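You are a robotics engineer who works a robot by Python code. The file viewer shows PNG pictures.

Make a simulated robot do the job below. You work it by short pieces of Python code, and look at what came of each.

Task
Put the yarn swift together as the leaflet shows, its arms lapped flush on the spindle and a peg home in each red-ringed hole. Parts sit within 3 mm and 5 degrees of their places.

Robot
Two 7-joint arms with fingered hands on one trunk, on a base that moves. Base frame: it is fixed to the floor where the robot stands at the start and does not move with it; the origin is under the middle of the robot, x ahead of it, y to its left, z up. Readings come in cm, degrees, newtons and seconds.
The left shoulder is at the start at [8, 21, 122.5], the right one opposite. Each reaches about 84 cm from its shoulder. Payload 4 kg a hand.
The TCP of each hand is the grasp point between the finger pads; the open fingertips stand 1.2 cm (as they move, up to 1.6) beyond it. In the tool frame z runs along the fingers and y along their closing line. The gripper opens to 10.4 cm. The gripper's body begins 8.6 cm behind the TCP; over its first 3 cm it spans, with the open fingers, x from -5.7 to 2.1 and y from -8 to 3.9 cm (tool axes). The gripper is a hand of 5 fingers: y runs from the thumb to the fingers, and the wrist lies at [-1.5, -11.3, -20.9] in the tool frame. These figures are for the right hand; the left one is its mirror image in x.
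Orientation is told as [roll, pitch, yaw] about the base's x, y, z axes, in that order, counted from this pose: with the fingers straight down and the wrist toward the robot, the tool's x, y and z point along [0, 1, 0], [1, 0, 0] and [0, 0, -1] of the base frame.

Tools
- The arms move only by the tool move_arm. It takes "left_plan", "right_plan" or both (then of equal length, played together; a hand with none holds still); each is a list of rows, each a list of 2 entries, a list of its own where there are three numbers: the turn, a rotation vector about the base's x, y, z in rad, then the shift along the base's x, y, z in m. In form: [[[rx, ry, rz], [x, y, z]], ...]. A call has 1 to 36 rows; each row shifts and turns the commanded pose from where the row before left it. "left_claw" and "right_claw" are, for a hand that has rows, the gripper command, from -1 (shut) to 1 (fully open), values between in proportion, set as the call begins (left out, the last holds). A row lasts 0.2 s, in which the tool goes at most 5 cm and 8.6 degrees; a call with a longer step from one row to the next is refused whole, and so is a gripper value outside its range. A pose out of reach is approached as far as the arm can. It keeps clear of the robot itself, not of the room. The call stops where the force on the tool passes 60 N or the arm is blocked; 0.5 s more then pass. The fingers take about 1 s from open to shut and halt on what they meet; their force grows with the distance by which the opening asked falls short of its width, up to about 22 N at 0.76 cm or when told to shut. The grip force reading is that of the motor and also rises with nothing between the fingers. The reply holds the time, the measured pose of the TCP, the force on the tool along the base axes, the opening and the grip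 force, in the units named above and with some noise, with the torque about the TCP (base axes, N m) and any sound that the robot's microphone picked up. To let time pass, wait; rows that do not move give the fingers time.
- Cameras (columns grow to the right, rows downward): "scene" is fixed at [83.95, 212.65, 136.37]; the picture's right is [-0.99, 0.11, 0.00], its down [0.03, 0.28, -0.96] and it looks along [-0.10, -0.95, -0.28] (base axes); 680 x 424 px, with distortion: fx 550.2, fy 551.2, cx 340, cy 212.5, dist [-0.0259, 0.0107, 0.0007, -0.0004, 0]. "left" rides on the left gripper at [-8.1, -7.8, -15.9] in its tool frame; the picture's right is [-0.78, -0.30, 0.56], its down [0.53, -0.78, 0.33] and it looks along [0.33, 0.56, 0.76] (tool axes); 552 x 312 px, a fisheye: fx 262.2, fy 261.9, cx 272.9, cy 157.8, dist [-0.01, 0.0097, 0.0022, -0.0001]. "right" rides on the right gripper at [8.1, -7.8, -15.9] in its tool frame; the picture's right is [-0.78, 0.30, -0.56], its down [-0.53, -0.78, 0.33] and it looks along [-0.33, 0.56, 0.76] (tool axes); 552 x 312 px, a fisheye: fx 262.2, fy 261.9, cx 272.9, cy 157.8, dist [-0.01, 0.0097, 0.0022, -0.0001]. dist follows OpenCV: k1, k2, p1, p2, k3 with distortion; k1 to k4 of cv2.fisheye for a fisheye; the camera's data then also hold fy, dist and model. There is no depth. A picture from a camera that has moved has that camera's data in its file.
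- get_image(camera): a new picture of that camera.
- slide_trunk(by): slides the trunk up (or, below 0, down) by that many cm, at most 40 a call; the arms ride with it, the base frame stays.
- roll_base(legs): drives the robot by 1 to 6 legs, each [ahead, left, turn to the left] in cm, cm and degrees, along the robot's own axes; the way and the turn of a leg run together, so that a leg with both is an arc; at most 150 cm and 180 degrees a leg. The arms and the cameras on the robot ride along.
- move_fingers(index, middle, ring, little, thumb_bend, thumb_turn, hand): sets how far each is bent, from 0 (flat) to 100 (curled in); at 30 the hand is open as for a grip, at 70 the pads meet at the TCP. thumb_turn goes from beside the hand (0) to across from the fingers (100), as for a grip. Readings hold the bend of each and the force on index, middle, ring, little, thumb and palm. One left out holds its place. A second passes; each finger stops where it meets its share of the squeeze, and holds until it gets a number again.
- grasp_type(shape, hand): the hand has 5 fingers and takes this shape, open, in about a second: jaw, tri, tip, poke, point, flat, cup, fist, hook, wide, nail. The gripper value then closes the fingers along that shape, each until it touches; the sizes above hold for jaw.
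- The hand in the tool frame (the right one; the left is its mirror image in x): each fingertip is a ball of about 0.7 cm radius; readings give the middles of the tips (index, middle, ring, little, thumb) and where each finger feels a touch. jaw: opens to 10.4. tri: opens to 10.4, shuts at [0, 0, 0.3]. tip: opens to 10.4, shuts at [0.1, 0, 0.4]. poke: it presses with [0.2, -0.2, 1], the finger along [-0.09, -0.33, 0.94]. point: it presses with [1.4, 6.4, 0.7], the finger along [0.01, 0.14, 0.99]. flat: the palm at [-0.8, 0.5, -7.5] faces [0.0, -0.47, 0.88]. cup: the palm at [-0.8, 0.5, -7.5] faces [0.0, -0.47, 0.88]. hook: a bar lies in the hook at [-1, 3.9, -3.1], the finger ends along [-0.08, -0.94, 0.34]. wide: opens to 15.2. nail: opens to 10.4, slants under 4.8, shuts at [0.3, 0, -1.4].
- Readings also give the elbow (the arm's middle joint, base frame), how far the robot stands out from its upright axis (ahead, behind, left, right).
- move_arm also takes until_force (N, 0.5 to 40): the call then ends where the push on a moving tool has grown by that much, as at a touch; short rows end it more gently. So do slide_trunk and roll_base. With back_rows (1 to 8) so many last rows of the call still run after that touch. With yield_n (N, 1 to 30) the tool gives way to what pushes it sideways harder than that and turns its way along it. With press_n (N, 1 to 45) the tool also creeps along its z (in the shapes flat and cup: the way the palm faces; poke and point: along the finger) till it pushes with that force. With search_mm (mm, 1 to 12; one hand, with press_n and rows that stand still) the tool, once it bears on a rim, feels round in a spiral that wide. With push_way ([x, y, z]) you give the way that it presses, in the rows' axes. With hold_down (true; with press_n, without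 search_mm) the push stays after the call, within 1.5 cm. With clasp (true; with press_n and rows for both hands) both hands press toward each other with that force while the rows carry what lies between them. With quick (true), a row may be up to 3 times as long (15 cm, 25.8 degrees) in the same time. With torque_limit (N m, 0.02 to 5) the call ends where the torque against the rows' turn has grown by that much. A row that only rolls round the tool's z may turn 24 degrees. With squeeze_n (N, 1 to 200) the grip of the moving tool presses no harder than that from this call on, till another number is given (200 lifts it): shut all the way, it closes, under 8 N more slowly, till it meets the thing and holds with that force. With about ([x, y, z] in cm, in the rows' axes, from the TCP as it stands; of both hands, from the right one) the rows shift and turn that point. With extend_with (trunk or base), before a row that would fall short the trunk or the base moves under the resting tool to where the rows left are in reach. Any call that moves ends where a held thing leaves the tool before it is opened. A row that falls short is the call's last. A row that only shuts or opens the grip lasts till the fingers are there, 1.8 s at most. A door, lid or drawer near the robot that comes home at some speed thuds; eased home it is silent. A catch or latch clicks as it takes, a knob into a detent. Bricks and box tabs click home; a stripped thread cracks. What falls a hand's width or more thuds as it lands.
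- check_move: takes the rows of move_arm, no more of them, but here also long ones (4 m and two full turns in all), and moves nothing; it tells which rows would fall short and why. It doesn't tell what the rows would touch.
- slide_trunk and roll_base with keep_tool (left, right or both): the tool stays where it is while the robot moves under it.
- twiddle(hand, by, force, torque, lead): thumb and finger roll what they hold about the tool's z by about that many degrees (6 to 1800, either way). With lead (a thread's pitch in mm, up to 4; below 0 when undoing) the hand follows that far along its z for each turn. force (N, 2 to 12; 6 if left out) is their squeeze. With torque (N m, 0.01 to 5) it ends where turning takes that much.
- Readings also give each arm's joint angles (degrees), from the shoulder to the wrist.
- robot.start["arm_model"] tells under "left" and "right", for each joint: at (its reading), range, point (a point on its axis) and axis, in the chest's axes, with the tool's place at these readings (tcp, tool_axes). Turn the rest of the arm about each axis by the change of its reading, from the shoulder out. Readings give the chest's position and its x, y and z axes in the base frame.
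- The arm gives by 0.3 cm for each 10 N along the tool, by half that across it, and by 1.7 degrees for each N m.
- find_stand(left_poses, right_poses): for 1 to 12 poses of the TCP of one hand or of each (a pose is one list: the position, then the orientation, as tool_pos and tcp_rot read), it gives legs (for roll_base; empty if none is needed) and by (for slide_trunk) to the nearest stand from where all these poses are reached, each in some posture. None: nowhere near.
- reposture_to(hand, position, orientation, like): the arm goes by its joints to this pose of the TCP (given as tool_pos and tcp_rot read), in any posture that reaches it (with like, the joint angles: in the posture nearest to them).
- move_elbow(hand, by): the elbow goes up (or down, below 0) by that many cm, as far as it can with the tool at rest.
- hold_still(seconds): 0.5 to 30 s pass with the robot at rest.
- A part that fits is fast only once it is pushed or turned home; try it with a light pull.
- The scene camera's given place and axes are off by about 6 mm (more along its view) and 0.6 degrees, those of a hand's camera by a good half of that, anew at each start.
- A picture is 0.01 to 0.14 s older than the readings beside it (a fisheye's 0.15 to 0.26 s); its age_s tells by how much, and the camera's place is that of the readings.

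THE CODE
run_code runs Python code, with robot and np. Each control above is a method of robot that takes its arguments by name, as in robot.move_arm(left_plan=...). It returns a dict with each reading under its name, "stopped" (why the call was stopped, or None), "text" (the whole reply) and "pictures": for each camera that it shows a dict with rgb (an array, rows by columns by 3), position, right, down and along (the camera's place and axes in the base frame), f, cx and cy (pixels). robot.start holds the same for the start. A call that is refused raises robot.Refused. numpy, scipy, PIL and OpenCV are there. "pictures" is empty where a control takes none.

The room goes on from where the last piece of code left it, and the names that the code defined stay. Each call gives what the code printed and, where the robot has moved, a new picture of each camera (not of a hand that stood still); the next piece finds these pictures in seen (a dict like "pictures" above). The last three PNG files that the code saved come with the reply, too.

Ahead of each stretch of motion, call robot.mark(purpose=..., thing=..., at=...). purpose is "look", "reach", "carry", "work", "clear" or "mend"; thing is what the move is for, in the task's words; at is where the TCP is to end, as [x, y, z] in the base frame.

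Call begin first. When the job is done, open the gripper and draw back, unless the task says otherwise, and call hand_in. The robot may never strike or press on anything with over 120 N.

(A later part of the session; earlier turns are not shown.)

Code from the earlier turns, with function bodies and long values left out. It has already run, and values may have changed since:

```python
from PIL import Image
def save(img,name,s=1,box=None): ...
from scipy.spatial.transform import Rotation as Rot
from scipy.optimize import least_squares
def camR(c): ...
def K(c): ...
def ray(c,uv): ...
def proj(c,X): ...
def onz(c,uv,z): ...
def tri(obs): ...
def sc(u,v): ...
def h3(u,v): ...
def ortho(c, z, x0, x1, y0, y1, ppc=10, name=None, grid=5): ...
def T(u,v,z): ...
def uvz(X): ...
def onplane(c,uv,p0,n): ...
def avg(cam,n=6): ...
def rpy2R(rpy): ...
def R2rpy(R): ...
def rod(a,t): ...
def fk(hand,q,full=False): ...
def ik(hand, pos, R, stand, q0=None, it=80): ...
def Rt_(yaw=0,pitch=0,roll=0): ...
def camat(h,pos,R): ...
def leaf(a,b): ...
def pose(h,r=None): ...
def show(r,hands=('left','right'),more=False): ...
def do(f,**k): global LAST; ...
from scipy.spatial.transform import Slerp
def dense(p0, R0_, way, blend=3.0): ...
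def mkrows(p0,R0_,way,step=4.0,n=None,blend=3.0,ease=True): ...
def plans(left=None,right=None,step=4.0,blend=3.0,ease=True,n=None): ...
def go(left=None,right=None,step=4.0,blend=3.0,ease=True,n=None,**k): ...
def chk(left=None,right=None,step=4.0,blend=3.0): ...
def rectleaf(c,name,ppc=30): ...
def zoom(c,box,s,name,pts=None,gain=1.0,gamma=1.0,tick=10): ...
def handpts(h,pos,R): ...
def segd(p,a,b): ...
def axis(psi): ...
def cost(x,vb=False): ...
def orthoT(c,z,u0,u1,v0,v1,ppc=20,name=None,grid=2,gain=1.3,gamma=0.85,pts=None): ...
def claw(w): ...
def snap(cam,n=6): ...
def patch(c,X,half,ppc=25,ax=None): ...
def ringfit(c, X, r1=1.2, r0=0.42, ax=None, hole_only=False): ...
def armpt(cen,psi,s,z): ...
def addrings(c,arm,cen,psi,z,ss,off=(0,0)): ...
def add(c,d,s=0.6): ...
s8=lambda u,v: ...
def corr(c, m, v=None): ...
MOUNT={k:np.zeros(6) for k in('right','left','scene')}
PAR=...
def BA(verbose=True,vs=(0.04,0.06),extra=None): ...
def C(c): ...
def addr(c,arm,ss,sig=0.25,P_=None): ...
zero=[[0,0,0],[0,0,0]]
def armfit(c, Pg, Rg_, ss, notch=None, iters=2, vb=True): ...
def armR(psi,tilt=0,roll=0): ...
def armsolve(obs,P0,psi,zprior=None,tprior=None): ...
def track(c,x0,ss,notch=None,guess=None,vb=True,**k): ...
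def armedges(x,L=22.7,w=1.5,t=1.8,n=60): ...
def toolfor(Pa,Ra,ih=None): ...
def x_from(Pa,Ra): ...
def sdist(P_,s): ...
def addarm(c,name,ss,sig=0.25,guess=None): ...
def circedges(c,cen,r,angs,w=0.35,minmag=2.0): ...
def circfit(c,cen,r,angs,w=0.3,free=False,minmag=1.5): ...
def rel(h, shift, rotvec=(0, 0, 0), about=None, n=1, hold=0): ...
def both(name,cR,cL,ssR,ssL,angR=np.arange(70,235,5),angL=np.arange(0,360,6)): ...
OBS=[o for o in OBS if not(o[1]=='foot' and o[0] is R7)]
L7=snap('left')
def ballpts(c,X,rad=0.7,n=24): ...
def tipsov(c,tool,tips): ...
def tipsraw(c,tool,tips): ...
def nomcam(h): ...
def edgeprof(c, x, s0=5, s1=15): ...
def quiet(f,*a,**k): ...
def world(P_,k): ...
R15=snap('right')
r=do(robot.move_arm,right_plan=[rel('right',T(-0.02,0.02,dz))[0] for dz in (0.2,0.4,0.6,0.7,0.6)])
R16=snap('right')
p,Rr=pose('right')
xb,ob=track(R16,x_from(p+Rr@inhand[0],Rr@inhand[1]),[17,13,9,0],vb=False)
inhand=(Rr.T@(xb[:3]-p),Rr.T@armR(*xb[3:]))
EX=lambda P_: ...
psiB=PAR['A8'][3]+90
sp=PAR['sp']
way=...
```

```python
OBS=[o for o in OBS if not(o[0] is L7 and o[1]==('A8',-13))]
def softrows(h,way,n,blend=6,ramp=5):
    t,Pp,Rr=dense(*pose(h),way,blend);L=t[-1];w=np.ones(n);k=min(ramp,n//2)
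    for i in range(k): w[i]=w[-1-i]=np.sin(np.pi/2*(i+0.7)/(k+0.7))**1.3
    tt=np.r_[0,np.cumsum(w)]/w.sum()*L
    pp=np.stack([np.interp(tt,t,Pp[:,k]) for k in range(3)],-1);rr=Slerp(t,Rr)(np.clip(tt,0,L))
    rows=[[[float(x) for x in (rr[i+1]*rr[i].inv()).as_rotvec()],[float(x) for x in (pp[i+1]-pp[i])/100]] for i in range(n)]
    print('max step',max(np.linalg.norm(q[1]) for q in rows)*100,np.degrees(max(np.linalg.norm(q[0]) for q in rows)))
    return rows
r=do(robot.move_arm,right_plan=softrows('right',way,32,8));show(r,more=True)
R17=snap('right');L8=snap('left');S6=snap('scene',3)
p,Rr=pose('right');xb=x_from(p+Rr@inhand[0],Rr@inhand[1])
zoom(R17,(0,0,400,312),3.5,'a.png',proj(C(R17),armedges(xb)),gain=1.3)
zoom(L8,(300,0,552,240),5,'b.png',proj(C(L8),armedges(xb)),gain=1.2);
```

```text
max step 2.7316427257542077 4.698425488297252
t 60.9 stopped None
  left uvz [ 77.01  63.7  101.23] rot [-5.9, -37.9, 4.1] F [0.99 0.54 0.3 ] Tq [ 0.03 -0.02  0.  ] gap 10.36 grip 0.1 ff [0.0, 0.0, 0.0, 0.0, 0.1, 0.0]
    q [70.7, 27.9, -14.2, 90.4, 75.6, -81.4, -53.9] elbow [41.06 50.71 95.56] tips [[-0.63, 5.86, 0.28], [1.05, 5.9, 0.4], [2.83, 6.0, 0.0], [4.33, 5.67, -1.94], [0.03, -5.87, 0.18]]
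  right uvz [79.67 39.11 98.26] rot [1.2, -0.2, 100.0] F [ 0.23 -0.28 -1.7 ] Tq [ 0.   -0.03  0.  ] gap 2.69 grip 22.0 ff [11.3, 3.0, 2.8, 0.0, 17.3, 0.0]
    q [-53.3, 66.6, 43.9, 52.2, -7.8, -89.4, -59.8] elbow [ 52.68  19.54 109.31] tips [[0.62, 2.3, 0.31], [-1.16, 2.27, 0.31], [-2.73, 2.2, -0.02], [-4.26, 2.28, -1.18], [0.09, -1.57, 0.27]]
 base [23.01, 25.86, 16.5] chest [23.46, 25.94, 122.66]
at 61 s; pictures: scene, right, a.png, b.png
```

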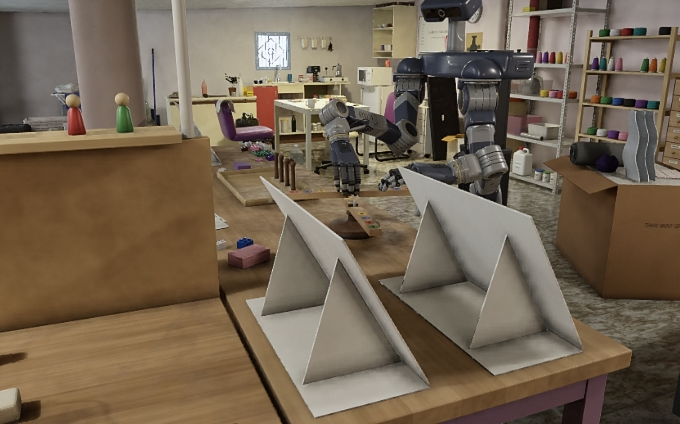

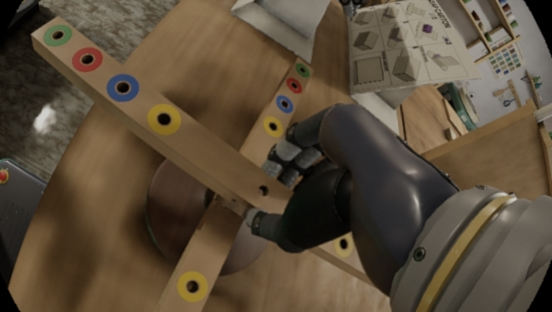

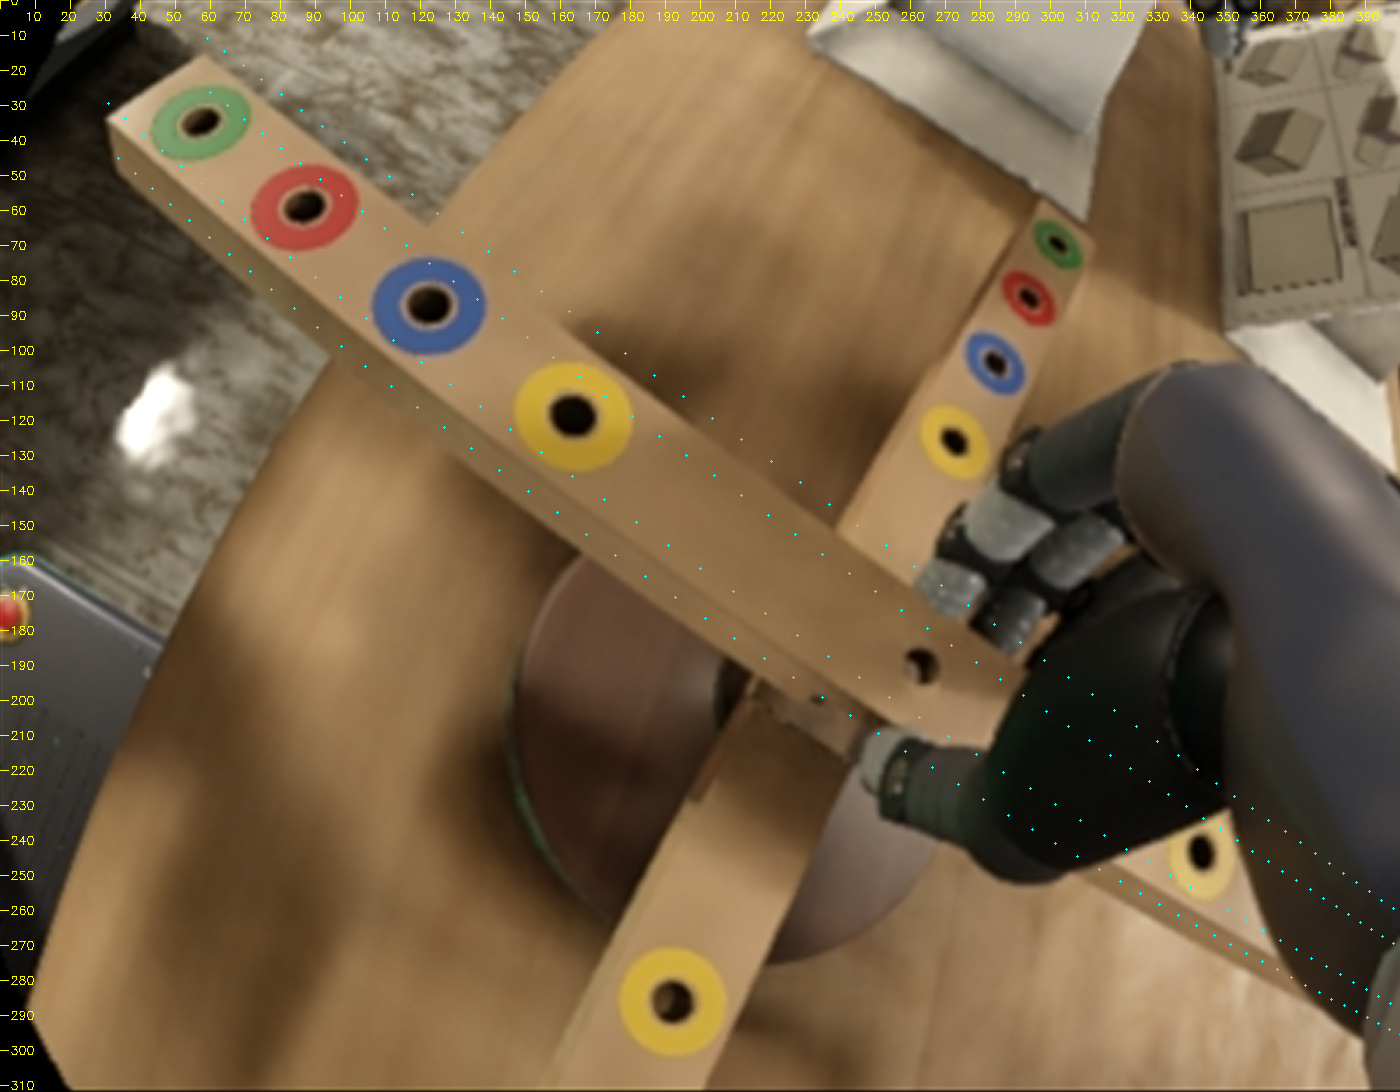

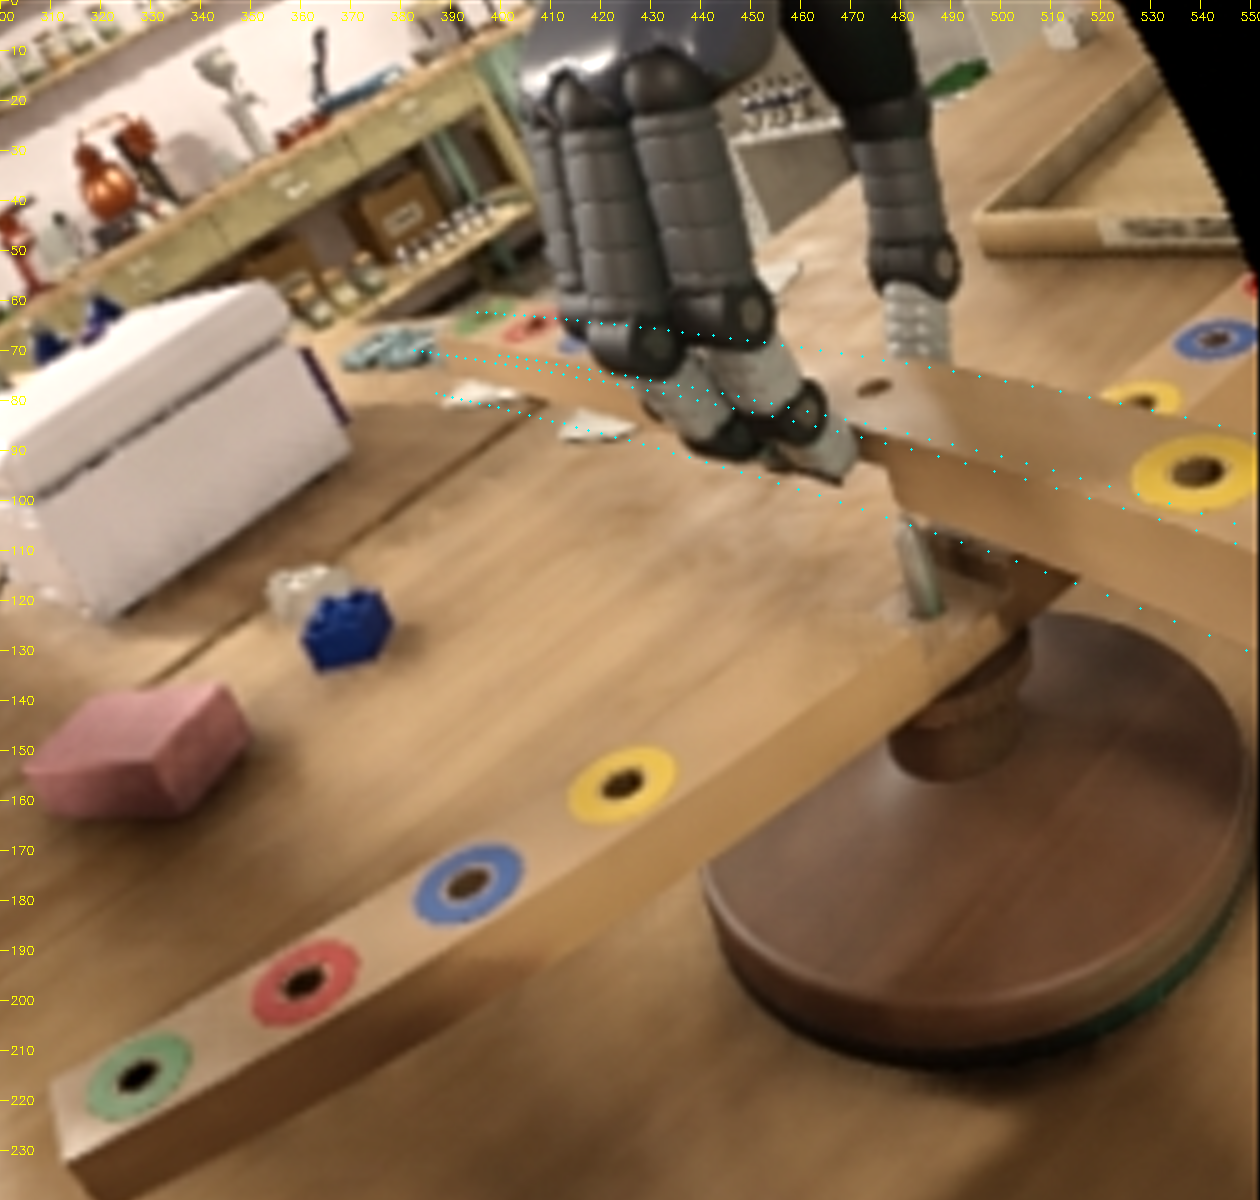

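```python
PAR['B6']=np.r_[uvz(xb[:3]),xb[3],xb[4],0]
addarm(R17,'B6',[21,17,13,9,0],guess={21:(57.3,34.8),17:(87,58.8),13:(122.5,87.3),9:(163.7,118.7),0:(263,190.3)})
addarm(R17,'A8',[21,17,13,9,-9],guess={21:(302.2,69.7),17:(294,85),13:(284.5,103.6),9:(272.7,126),-9:(192,286)})
addarm(L8,'A8',[21,17,13,9],guess={21:(327.7,215.2),17:(360.8,196.7),13:(393.5,177),9:(424.4,157)})
OBS+=[(L8,('A8',-13),(543,68),0.4),(L8,('B6',9),(539.5,94.2),0.4),(L8,('B6',0),(475,77.3),0.3),(R17,('B6',-9),(343.2,243.5),0.5)]
EXs=['B6']
EX=lambda P_:np.r_[P_['tipoff']/[0.05,0.2,0.2],P_['thumboff']/[0.1,0.5,0.5],(P_['A8'][:2]-P_['sp'][:2])/0.03,P_['A8'][4:]/[0.15,0.15],[P_[k][5]/3 for k in EXs]]
BA(False,vs=(0.1,0.08),extra=EX);print(PAR['A8'],PAR['sp'],PAR['B6'],MOUNT)
def resid(*cs):
    for o in OBS:
        if any(o[0] is c for c in cs): print(o[0]['cam'],o[1],np.array(o[2])-proj(C(o[0]),world(PAR,o[1])))
resid(R17,L8)
b=PAR['B6'];xb=np.r_[T(*b[:3]),b[3],b[4]];print(edgeprof(R17,xb,2.2,7.5))
```

```text
right 21 [57.45 34.63] 1.17 1.5
right 17 [87.24 58.88] 1.18 2.1
right 13 [122.59  87.03] 1.18 1.2
right 9 [163.87 118.79] 1.21 1.3
right 0 [263.97 189.27] 0.33 11.6
right 21 [302.32  69.9 ] 1.17 2.7
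right 17 [294.07  85.04] 1.17 2.9
right 13 [284.37 103.68] 1.18 2.3
right 9 [272.67 125.97] 1.23 1.0
right -9 [192.02 286.18] 1.23 0.6
left 21 [327.46 215.07] 1.2 1.7
left 17 [360.79 196.68] 1.21 2.2
left 13 [393.48 176.68] 1.19 1.9
left 9 [424.62 156.82] 1.24 1.2
[ 78.89  40.32  93.9  -10.35   0.06  -0.  ] [78.89 40.32 92.2  95.47] [79.2  39.67 98.2  79.01 -1.06 -0.  ] {'right': array([ 0.25,  0.33, -0.22, -0.02, -0.08,  0.26]), 'left': array([ 0.09, -0.1 ,  0.13, -0.29,  0.14,  0.13]), 'scene': array([ 0.28, -0.07, -0.24,  0.14, -0.39, -0.31])}
right ('B6', 21) [ 0.04 -0.14]
right ('B6', 17) [0.17 0.02]
right ('B6', 13) [-0.11  0.08]
right ('B6', 9) [-0.09  0.42]
right ('B6', 0) [ 0.27 -0.69]
right ('A8', 21) [0.02 0.11]
right ('A8', 17) [-0.07 -0.14]
right ('A8', 13) [-0.   -0.01]
right ('A8', 9) [-0.01 -0.09]
right ('A8', -9) [-0.09  0.14]
left ('A8', 21) [ 0.09 -0.11]
left ('A8', 17) [0.06 0.23]
left ('A8', 13) [-0.12 -0.05]
left ('A8', 9) [-0.04 -0.02]
left ('A8', -13) [-0.38  0.13]
left ('B6', 9) [ 0.06 -0.06]
left ('B6', 0) [ 0.35 -0.09]
right ('B6', -9) [-0.45  0.27]
([(np.float64(-1.48), np.float32(1.4)), (np.float64(1.5), np.float32(-1.5)), (np.float64(1.66), np.float32(0.7)), (np.float64(2.3), np.float32(-4.7))], array([ 5.9,  9.3, 16.3]))
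at 61 s; pictures: none, as the robot has not moved
```

```python
OBS=[o if not(o[0] is R17 and o[1]==('B6',0)) else (R17,('B6',0),(263.2,190.2),0.4) for o in OBS]
BA(False,vs=(0.1,0.08),extra=EX);b=PAR['B6'];sp=PAR['sp'];print(b,sp,PAR['A8'])
rv=Rot.from_matrix(armR(PAR['A8'][3]+90,0,0)@armR(b[3],b[4],0).T).as_rotvec();H=T(*b[:3])
d=T(sp[0]-b[0],sp[1]-b[1],-1.35);print(uvz(d),np.degrees(rv))
robot.mark(purpose='carry',thing='the arm with the notch down, onto the spindle',at=list((pose('right')[0]+d+[0,0,-1.6]).round(1)))
r=do(robot.move_arm,right_plan=rel('right',d,rv,H,3));show(r,['right'])
R18=snap('right');L9=snap('left')
PAR['B7']=np.r_[uvz(H+d),PAR['A8'][3]+90,0,0];EXs.append('B7')
addarm(R18,'B7',[21,17,13,9],guess={21:(57.3,34.8),17:(87,58.8),13:(122.5,87.3),9:(163.7,118.7)})
OBS+=[(R18,('B7',-9),(343.2,243.5),0.5),(R18,('B7',0),(263.2,190.2),0.4)]
addarm(R18,'A8',[21,17,13,9,-9]);addarm(L9,'A8',[21,17,13,9]);addarm(L9,'B7',[0])
BA(False,vs=(0.1,0.08),extra=EX);print(PAR['A8'],PAR['sp'],PAR['B7']);resid(R18,L9)
ax=np.array([T(*PAR['sp'][:2],z) for z in np.arange(93,99,0.5)])
t1=zoom(R18,(200,150,300,250),7,None,proj(C(R18),ax),gain=1.6,gamma=0.8);t2=zoom(L9,(440,55,540,155),7,None,proj(C(L9),ax),gain=1.2)
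Image.fromarray(np.hstack([t1,t2])).save('a.png')
```

```text
[79.19 39.64 98.17 78.89 -0.97 -0.  ] [78.89 40.32 92.2  95.47] [ 78.89  40.32  93.9  -10.34   0.07   0.  ]
[-0.3   0.68 -1.35] [-0.1   0.97  0.77]
t 62.0 stopped None
  right uvz [79.29 39.6  96.89] rot [2.1, 0.0, 100.6] F [ 0.65  0.43 -0.2 ] Tq [-0.02  0.02  0.  ] gap 2.69 grip 21.4 ff [11.1, 3.2, 2.7, 0.1, 17.2, 0.0]
right 21 [57.88 34.6 ] 1.21 1.5
right 17 [87.53 58.83] 1.22 2.1
right 13 [122.83  86.93] 1.21 1.3
right 9 [163.86 118.71] 1.24 1.4
right 21 [310.78  69.58] 1.17 2.6
right 17 [302.78  85.06] 1.18 2.8
right 13 [293.2 104.2] 1.18 2.4
right 9 [279.61 125.39] 1.4 7.0
right -9 [199.84 295.29] 1.4 462.6
left 21 [327.47 215.11] 1.2 1.7
left 17 [360.83 196.67] 1.21 2.2
left 13 [393.55 176.67] 1.19 2.0
left 9 [424.57 156.89] 1.25 1.3
left 0 [477.07  91.17] 0.39 5.5
[ 78.84  40.34  93.87 -10.29   0.05  -0.  ] [78.84 40.35 92.19 95.45] [78.79 40.22 96.86 79.38 -0.05  0.  ]
right ('B7', 21) [ 0.04 -0.06]
right ('B7', 17) [ 0.1  -0.02]
right ('B7', 13) [-0.13 -0.09]
right ('B7', 9) [-0.2   0.18]
right ('B7', -9) [0.31 0.05]
right ('B7', 0) [-0.1   0.05]
right ('A8', 21) [0.23 0.17]
right ('A8', 17) [0.06 0.04]
right ('A8', 13) [-0.06  0.26]
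right ('A8', 9) [-2.15 -1.61]
right ('A8', -9) [ 0.67 -0.06]
left ('A8', 21) [-0.07 -0.06]
left ('A8', 17) [0.09 0.2 ]
left ('A8', 13) [ 0.11 -0.11]
left ('A8', 9) [ 0.23 -0.05]
left ('B7', 0) [-0.35  0.07]
at 62 s; pictures: scene, right, a.png
```

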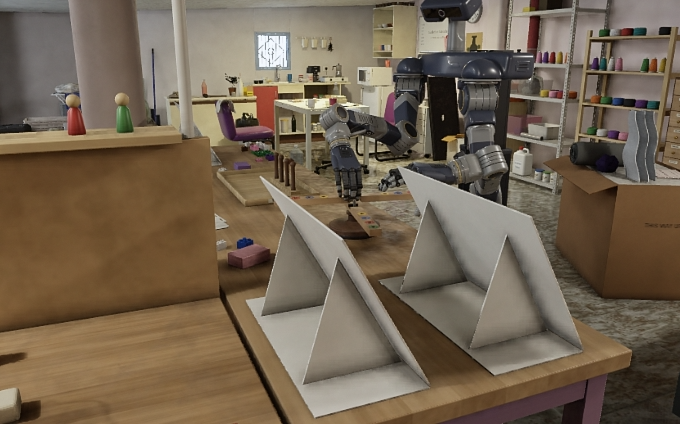

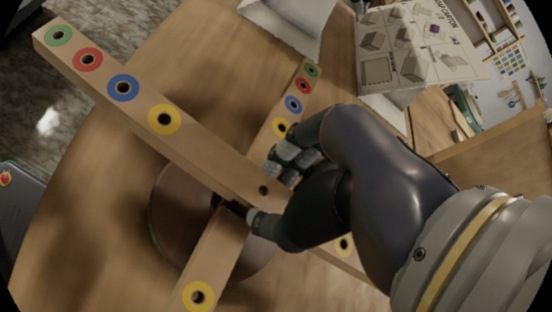

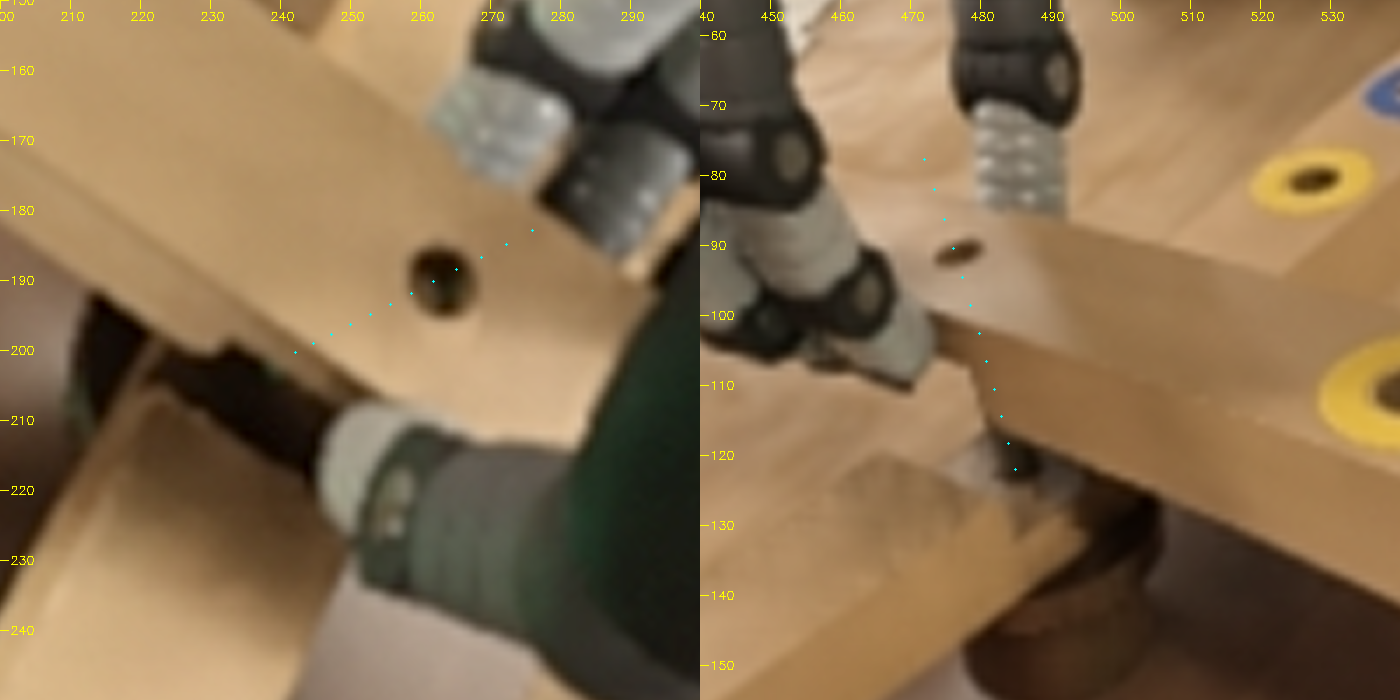

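```python
OBS=[o for o in OBS if not(o[0] is R18 and o[1] in(('A8',9),('A8',-9)))]
OBS.append((R18,('A8',-9),(198.5,296.5),1.0))
BA(False,vs=(0.1,0.08),extra=EX);b=PAR['B7'];sp=PAR['sp'];print(b,sp,PAR['A8'])
rv=Rot.from_matrix(armR(PAR['A8'][3]+90,0,0)@armR(b[3],b[4],0).T).as_rotvec();H=T(*b[:3])
d=T(sp[0]-b[0],sp[1]-b[1],-0.15);print(uvz(d),np.degrees(rv))
rows=rel('right',d,rv,H,1)+rel('right',[0,0,-2.1],n=14)
r=do(robot.move_arm,right_plan=rows,until_force=2.2);show(r,['right'],True)
R19=snap('right');L10=snap('left')
t1=zoom(R19,(190,140,310,260),6,None,gain=1.6,gamma=0.8);t2=zoom(L10,(430,60,550,180),6,None,gain=1.2)
Image.fromarray(np.hstack([t1,t2])).save('a.png')
```

```text
[78.83 40.29 96.84 79.36 -0.16 -0.  ] [78.84 40.33 92.18 95.44] [ 78.84  40.32  93.87 -10.33   0.08   0.  ]
[ 0.01  0.04 -0.15] [-0.02  0.16  0.31]
t 65.2 stopped stopped in row 13 (right hand): the force on the tool changed by as much as was asked; the commanded pose now lies on the row's line, as far along as the tool got
  right uvz [79.29 39.83 95.25] rot [2.6, -0.2, 101.1] F [ 0.49 -3.27 -1.5 ] Tq [-0.02 -0.01 -0.01] gap 2.68 grip 22.2 ff [10.8, 3.1, 3.3, 0.0, 19.4, 0.0]
    q [-52.5, 65.0, 44.4, 47.8, -6.2, -85.8, -60.8] elbow [ 52.64  18.89 108.63] tips [[0.54, 2.32, 0.43], [-1.16, 2.27, 0.31], [-2.73, 2.2, -0.02], [-4.26, 2.28, -1.18], [0.08, -1.74, 0.33]]
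 base [23.01, 25.86, 16.5] chest [23.45, 25.89, 122.66]
at 65 s; pictures: scene, right, a.png
```

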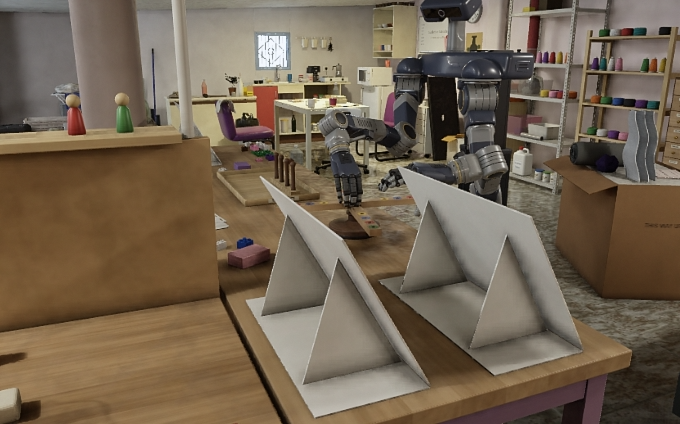

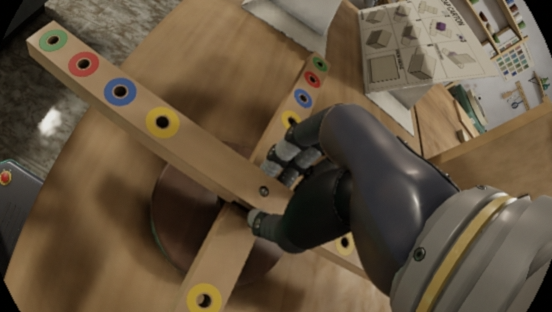

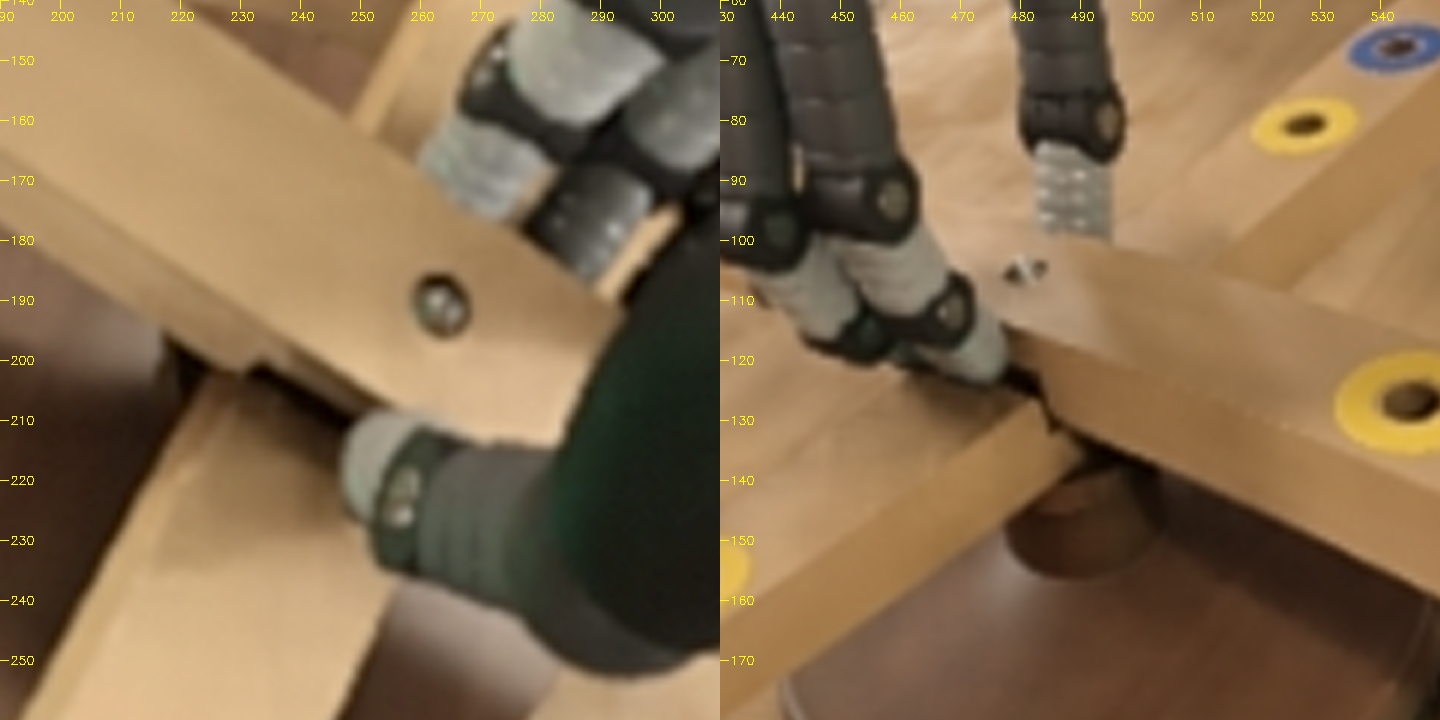

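```python
def quickarm(views,x0,free=(0,1,2,3,4),label=''):
    # views: list of (picture,{s:guess or None}); x0=(u,v,z,psi,tilt)
    x=np.array(x0,float)
    for it in range(2):
        obs=[]
        for c,gs in views:
            cc=C(c);Rr=armR(x[3],x[4])
            for s,gu in gs.items():
                X0=T(*x[:3])+Rr[:,0]*sdist(PAR,s)
                if gu is not None and it==0: X0=onplane(cc,gu,X0,Rr[:,2])
                uv,X,rr,res=ringfit(cc,X0,ax=(Rr[:,0],Rr[:,1]),hole_only=(s==0))
                if res<(5 if s else 9): obs.append((cc,s,uv))
                elif it: print('skip',c['cam'],s,round(res,1))
        def f(y):
            z=x.copy();z[list(free)]=y;Rr=armR(z[3],z[4])
            return np.concatenate([proj(cc,T(*z[:3])+Rr[:,0]*sdist(PAR,s))-uv for cc,s,uv in obs])
        o=least_squares(f,x[list(free)]);x[list(free)]=o.x
    print(label,x,'rms',np.sqrt(np.mean(o.fun**2)).round(2));return x
xB=quickarm([(R19,{21:(53,40.5),17:(83,64),13:(120,91),9:(162,122)})],[78.84,40.33,95.25,80,0],label='B')
xA=quickarm([(R19,{21:(320,64),17:(312,79),13:(303,98),-9:(204,299)})],[78.84,40.33,93.87,-10.3,0],label='A')
xA=quickarm([(L10,{21:None,17:None,13:None,9:None,-9:None})],[78.84,40.33,93.87,-10.3,0],label='A left')
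xA=quickarm([(L9,{21:None,17:None,13:None,9:None,-9:None})],[78.84,40.33,93.87,-10.3,0],label='A left before')
```

```text
B [78.93 40.49 95.25 81.29  0.21] rms 0.06
skip right -9 67.9
A [ 78.12  39.25  95.56 -11.09  -1.98] rms 0.06
A left [ 78.75  40.17  93.79 -10.51   0.01] rms 0.09
A left before [ 78.81  40.33  93.86 -10.47   0.05] rms 0.08
at 65 s; pictures: none, as the robot has not moved
```

```python
xA=quickarm([(R19,{21:(320,64),17:(312,79),13:(303,98)})],[78.84,40.33,93.87,-10.3,0],free=(0,1,3),label='A')
r=do(robot.move_arm,right_plan=rel('right',T(0.02,-0.14,-0.1),n=2),until_force=4);show(r,['right'])
robot.mark(purpose='clear',thing='the arm with the notch down',at=list(pose('right')[0].round(1)))
r=do(robot.move_arm,right_plan=[zero,zero],right_claw=claw(4.2));show(r,['right'],True);print([l for l in r['text'].split('\n') if 'sound' in l or 'heard' in l])
R20=snap('right');L11=snap('left')
t1=zoom(R20,(190,140,310,260),6,None,gain=1.6,gamma=0.8);t2=zoom(L11,(430,60,550,180),6,None,gain=1.2)
Image.fromarray(np.hstack([t1,t2])).save('a.png')
```

```text
A [ 78.97  40.71  93.87 -10.36   0.  ] rms 0.14
t 65.7 stopped None
  right uvz [79.28 39.82 95.24] rot [2.6, -0.2, 101.0] F [ 1.08 -1.99  2.1 ] Tq [-0.06 -0.    0.02] gap 2.68 grip 21.8 ff [11.1, 3.4, 3.5, 0.0, 20.9, 0.1]
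t 67.4 stopped None
  right uvz [79.25 39.85 95.23] rot [2.6, -0.4, 101.2] F [0.69 3.03 2.4 ] Tq [ 0.11 -0.05  0.05] gap 3.69 grip 0.0 ff [0.0, 4.0, 0.0, 0.0, 0.1, 0.0]
    q [-52.6, 64.8, 44.5, 48.3, -5.9, -85.8, -61.1] elbow [ 52.58  18.8  108.4 ] tips [[0.46, 2.08, 0.34], [-1.09, 2.96, 0.31], [-2.89, 2.8, -0.03], [-4.27, 2.96, -1.2], [0.12, -1.18, 0.03]]
 base [23.01, 25.86, 16.5] chest [23.42, 25.96, 122.66]
[]
at 67 s; pictures: scene, right, a.png
```

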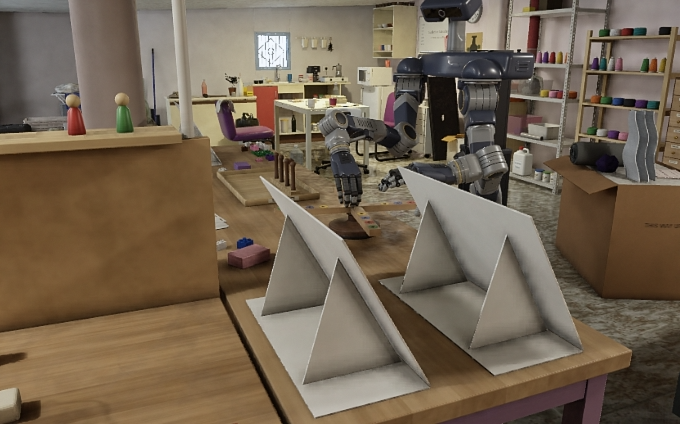

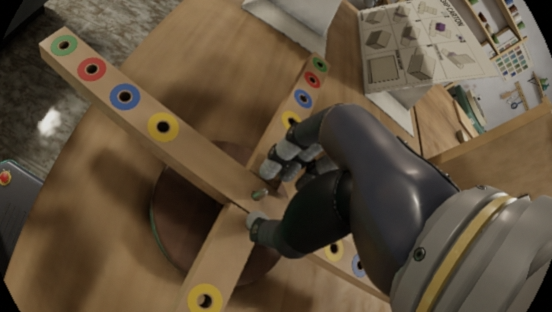

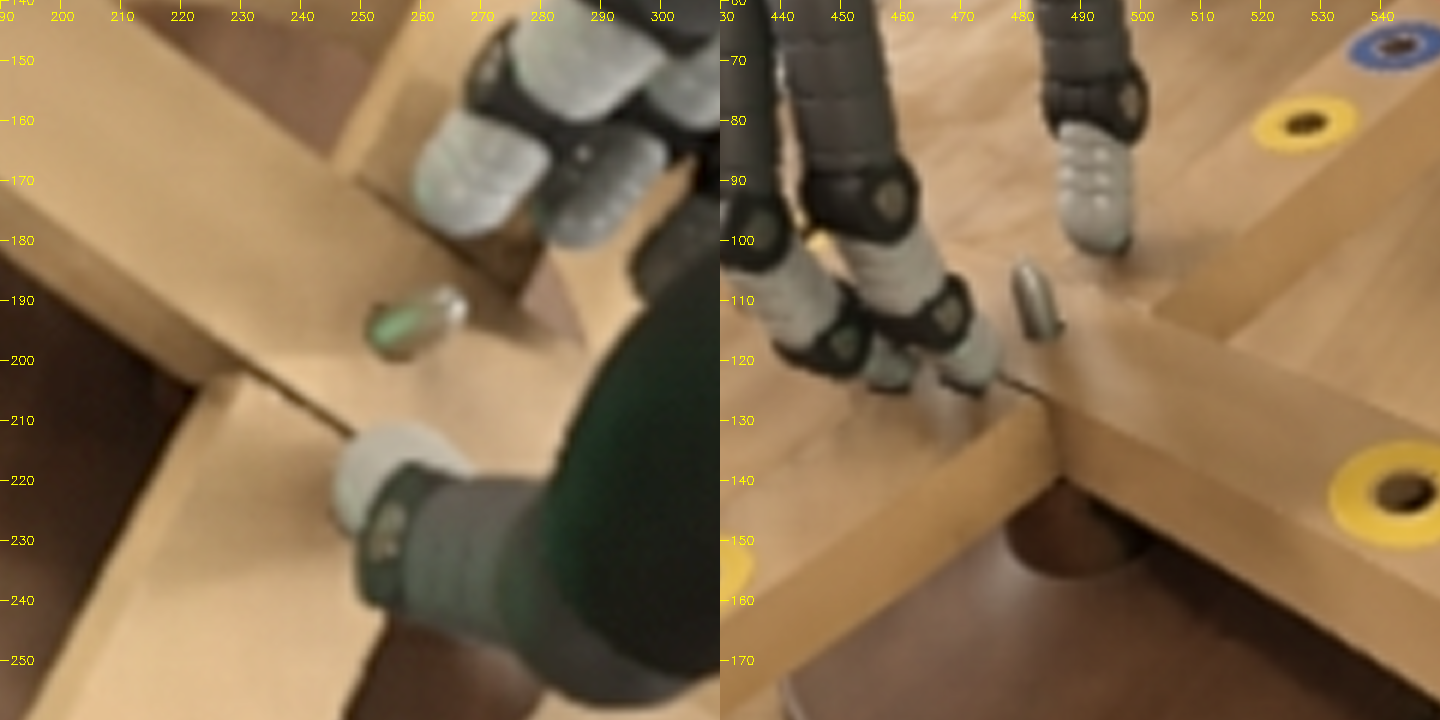

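```python
p,Rr=pose('right');pg=PAR['peg1'];print(pg,PAR['pegz'])
pre=(T(pg[0],pg[1],102),Rt_(10))
way=[(p+[0,0,6],Rr),(T(81,20,105),Rt_(50)),pre]
chk(right=way,blend=5)
robot.mark(purpose='reach',thing='the first peg',at=list(T(pg[0],pg[1],94.6).round(1)))
r=go(right=way,blend=5,step=4.3);show(r,['right'])
r=do(robot.grasp_type,shape='tri',hand='right');show(r,['right'],True)
R21=snap('right');L12=snap('left');S7=snap('scene',3)
zoom(R21,(100,100,400,312),4.5,'a.png',gain=1.3);zoom(L12,(280,0,552,240),4.5,'b.png');
```

```text
[83.14 -5.34] [97.9  88.58]
every row is in reach
right fingertips at the last pose, as now bent (base frame): [[83.0, 19.7, 101.6], [84.5, 18.7, 101.5], [85.1, 17.1, 101.9], [86.0, 15.8, 103.1], [80.2, 17.9, 101.9]]
t 71.0 stopped None
  right uvz [ 83.07  -5.66 101.92] rot [0.0, 0.3, 26.6] F [-0.12 -0.07 -0.2 ] Tq [ 0.01 -0.01 -0.01] gap 4.25 grip 0.0 ff [0.1, 0.1, 0.0, 0.1, 0.1, 0.0]
t 71.9 stopped None
  right uvz [ 83.07  -5.64 101.93] rot [-0.1, 0.3, 26.6] F [-0.26 -0.86  0.6 ] Tq [ 0.    0.   -0.03] gap 9.65 grip 0.1 ff [0.0, 0.0, 0.0, 0.1, 0.0, 0.0]
    q [-29.1, 55.4, 54.7, 101.5, -23.5, -102.6, -46.2] elbow [ 57.91  10.22 104.78] tips [[0.82, 5.82, 0.3], [-0.94, 5.87, 0.34], [-2.52, -0.64, -4.93], [-3.52, -0.94, -5.82], [0.0, -5.79, 0.24]]
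 base [23.01, 25.86, 16.5] chest [23.66, 25.78, 122.55]
at 72 s; pictures: scene, right, a.png, b.png
```

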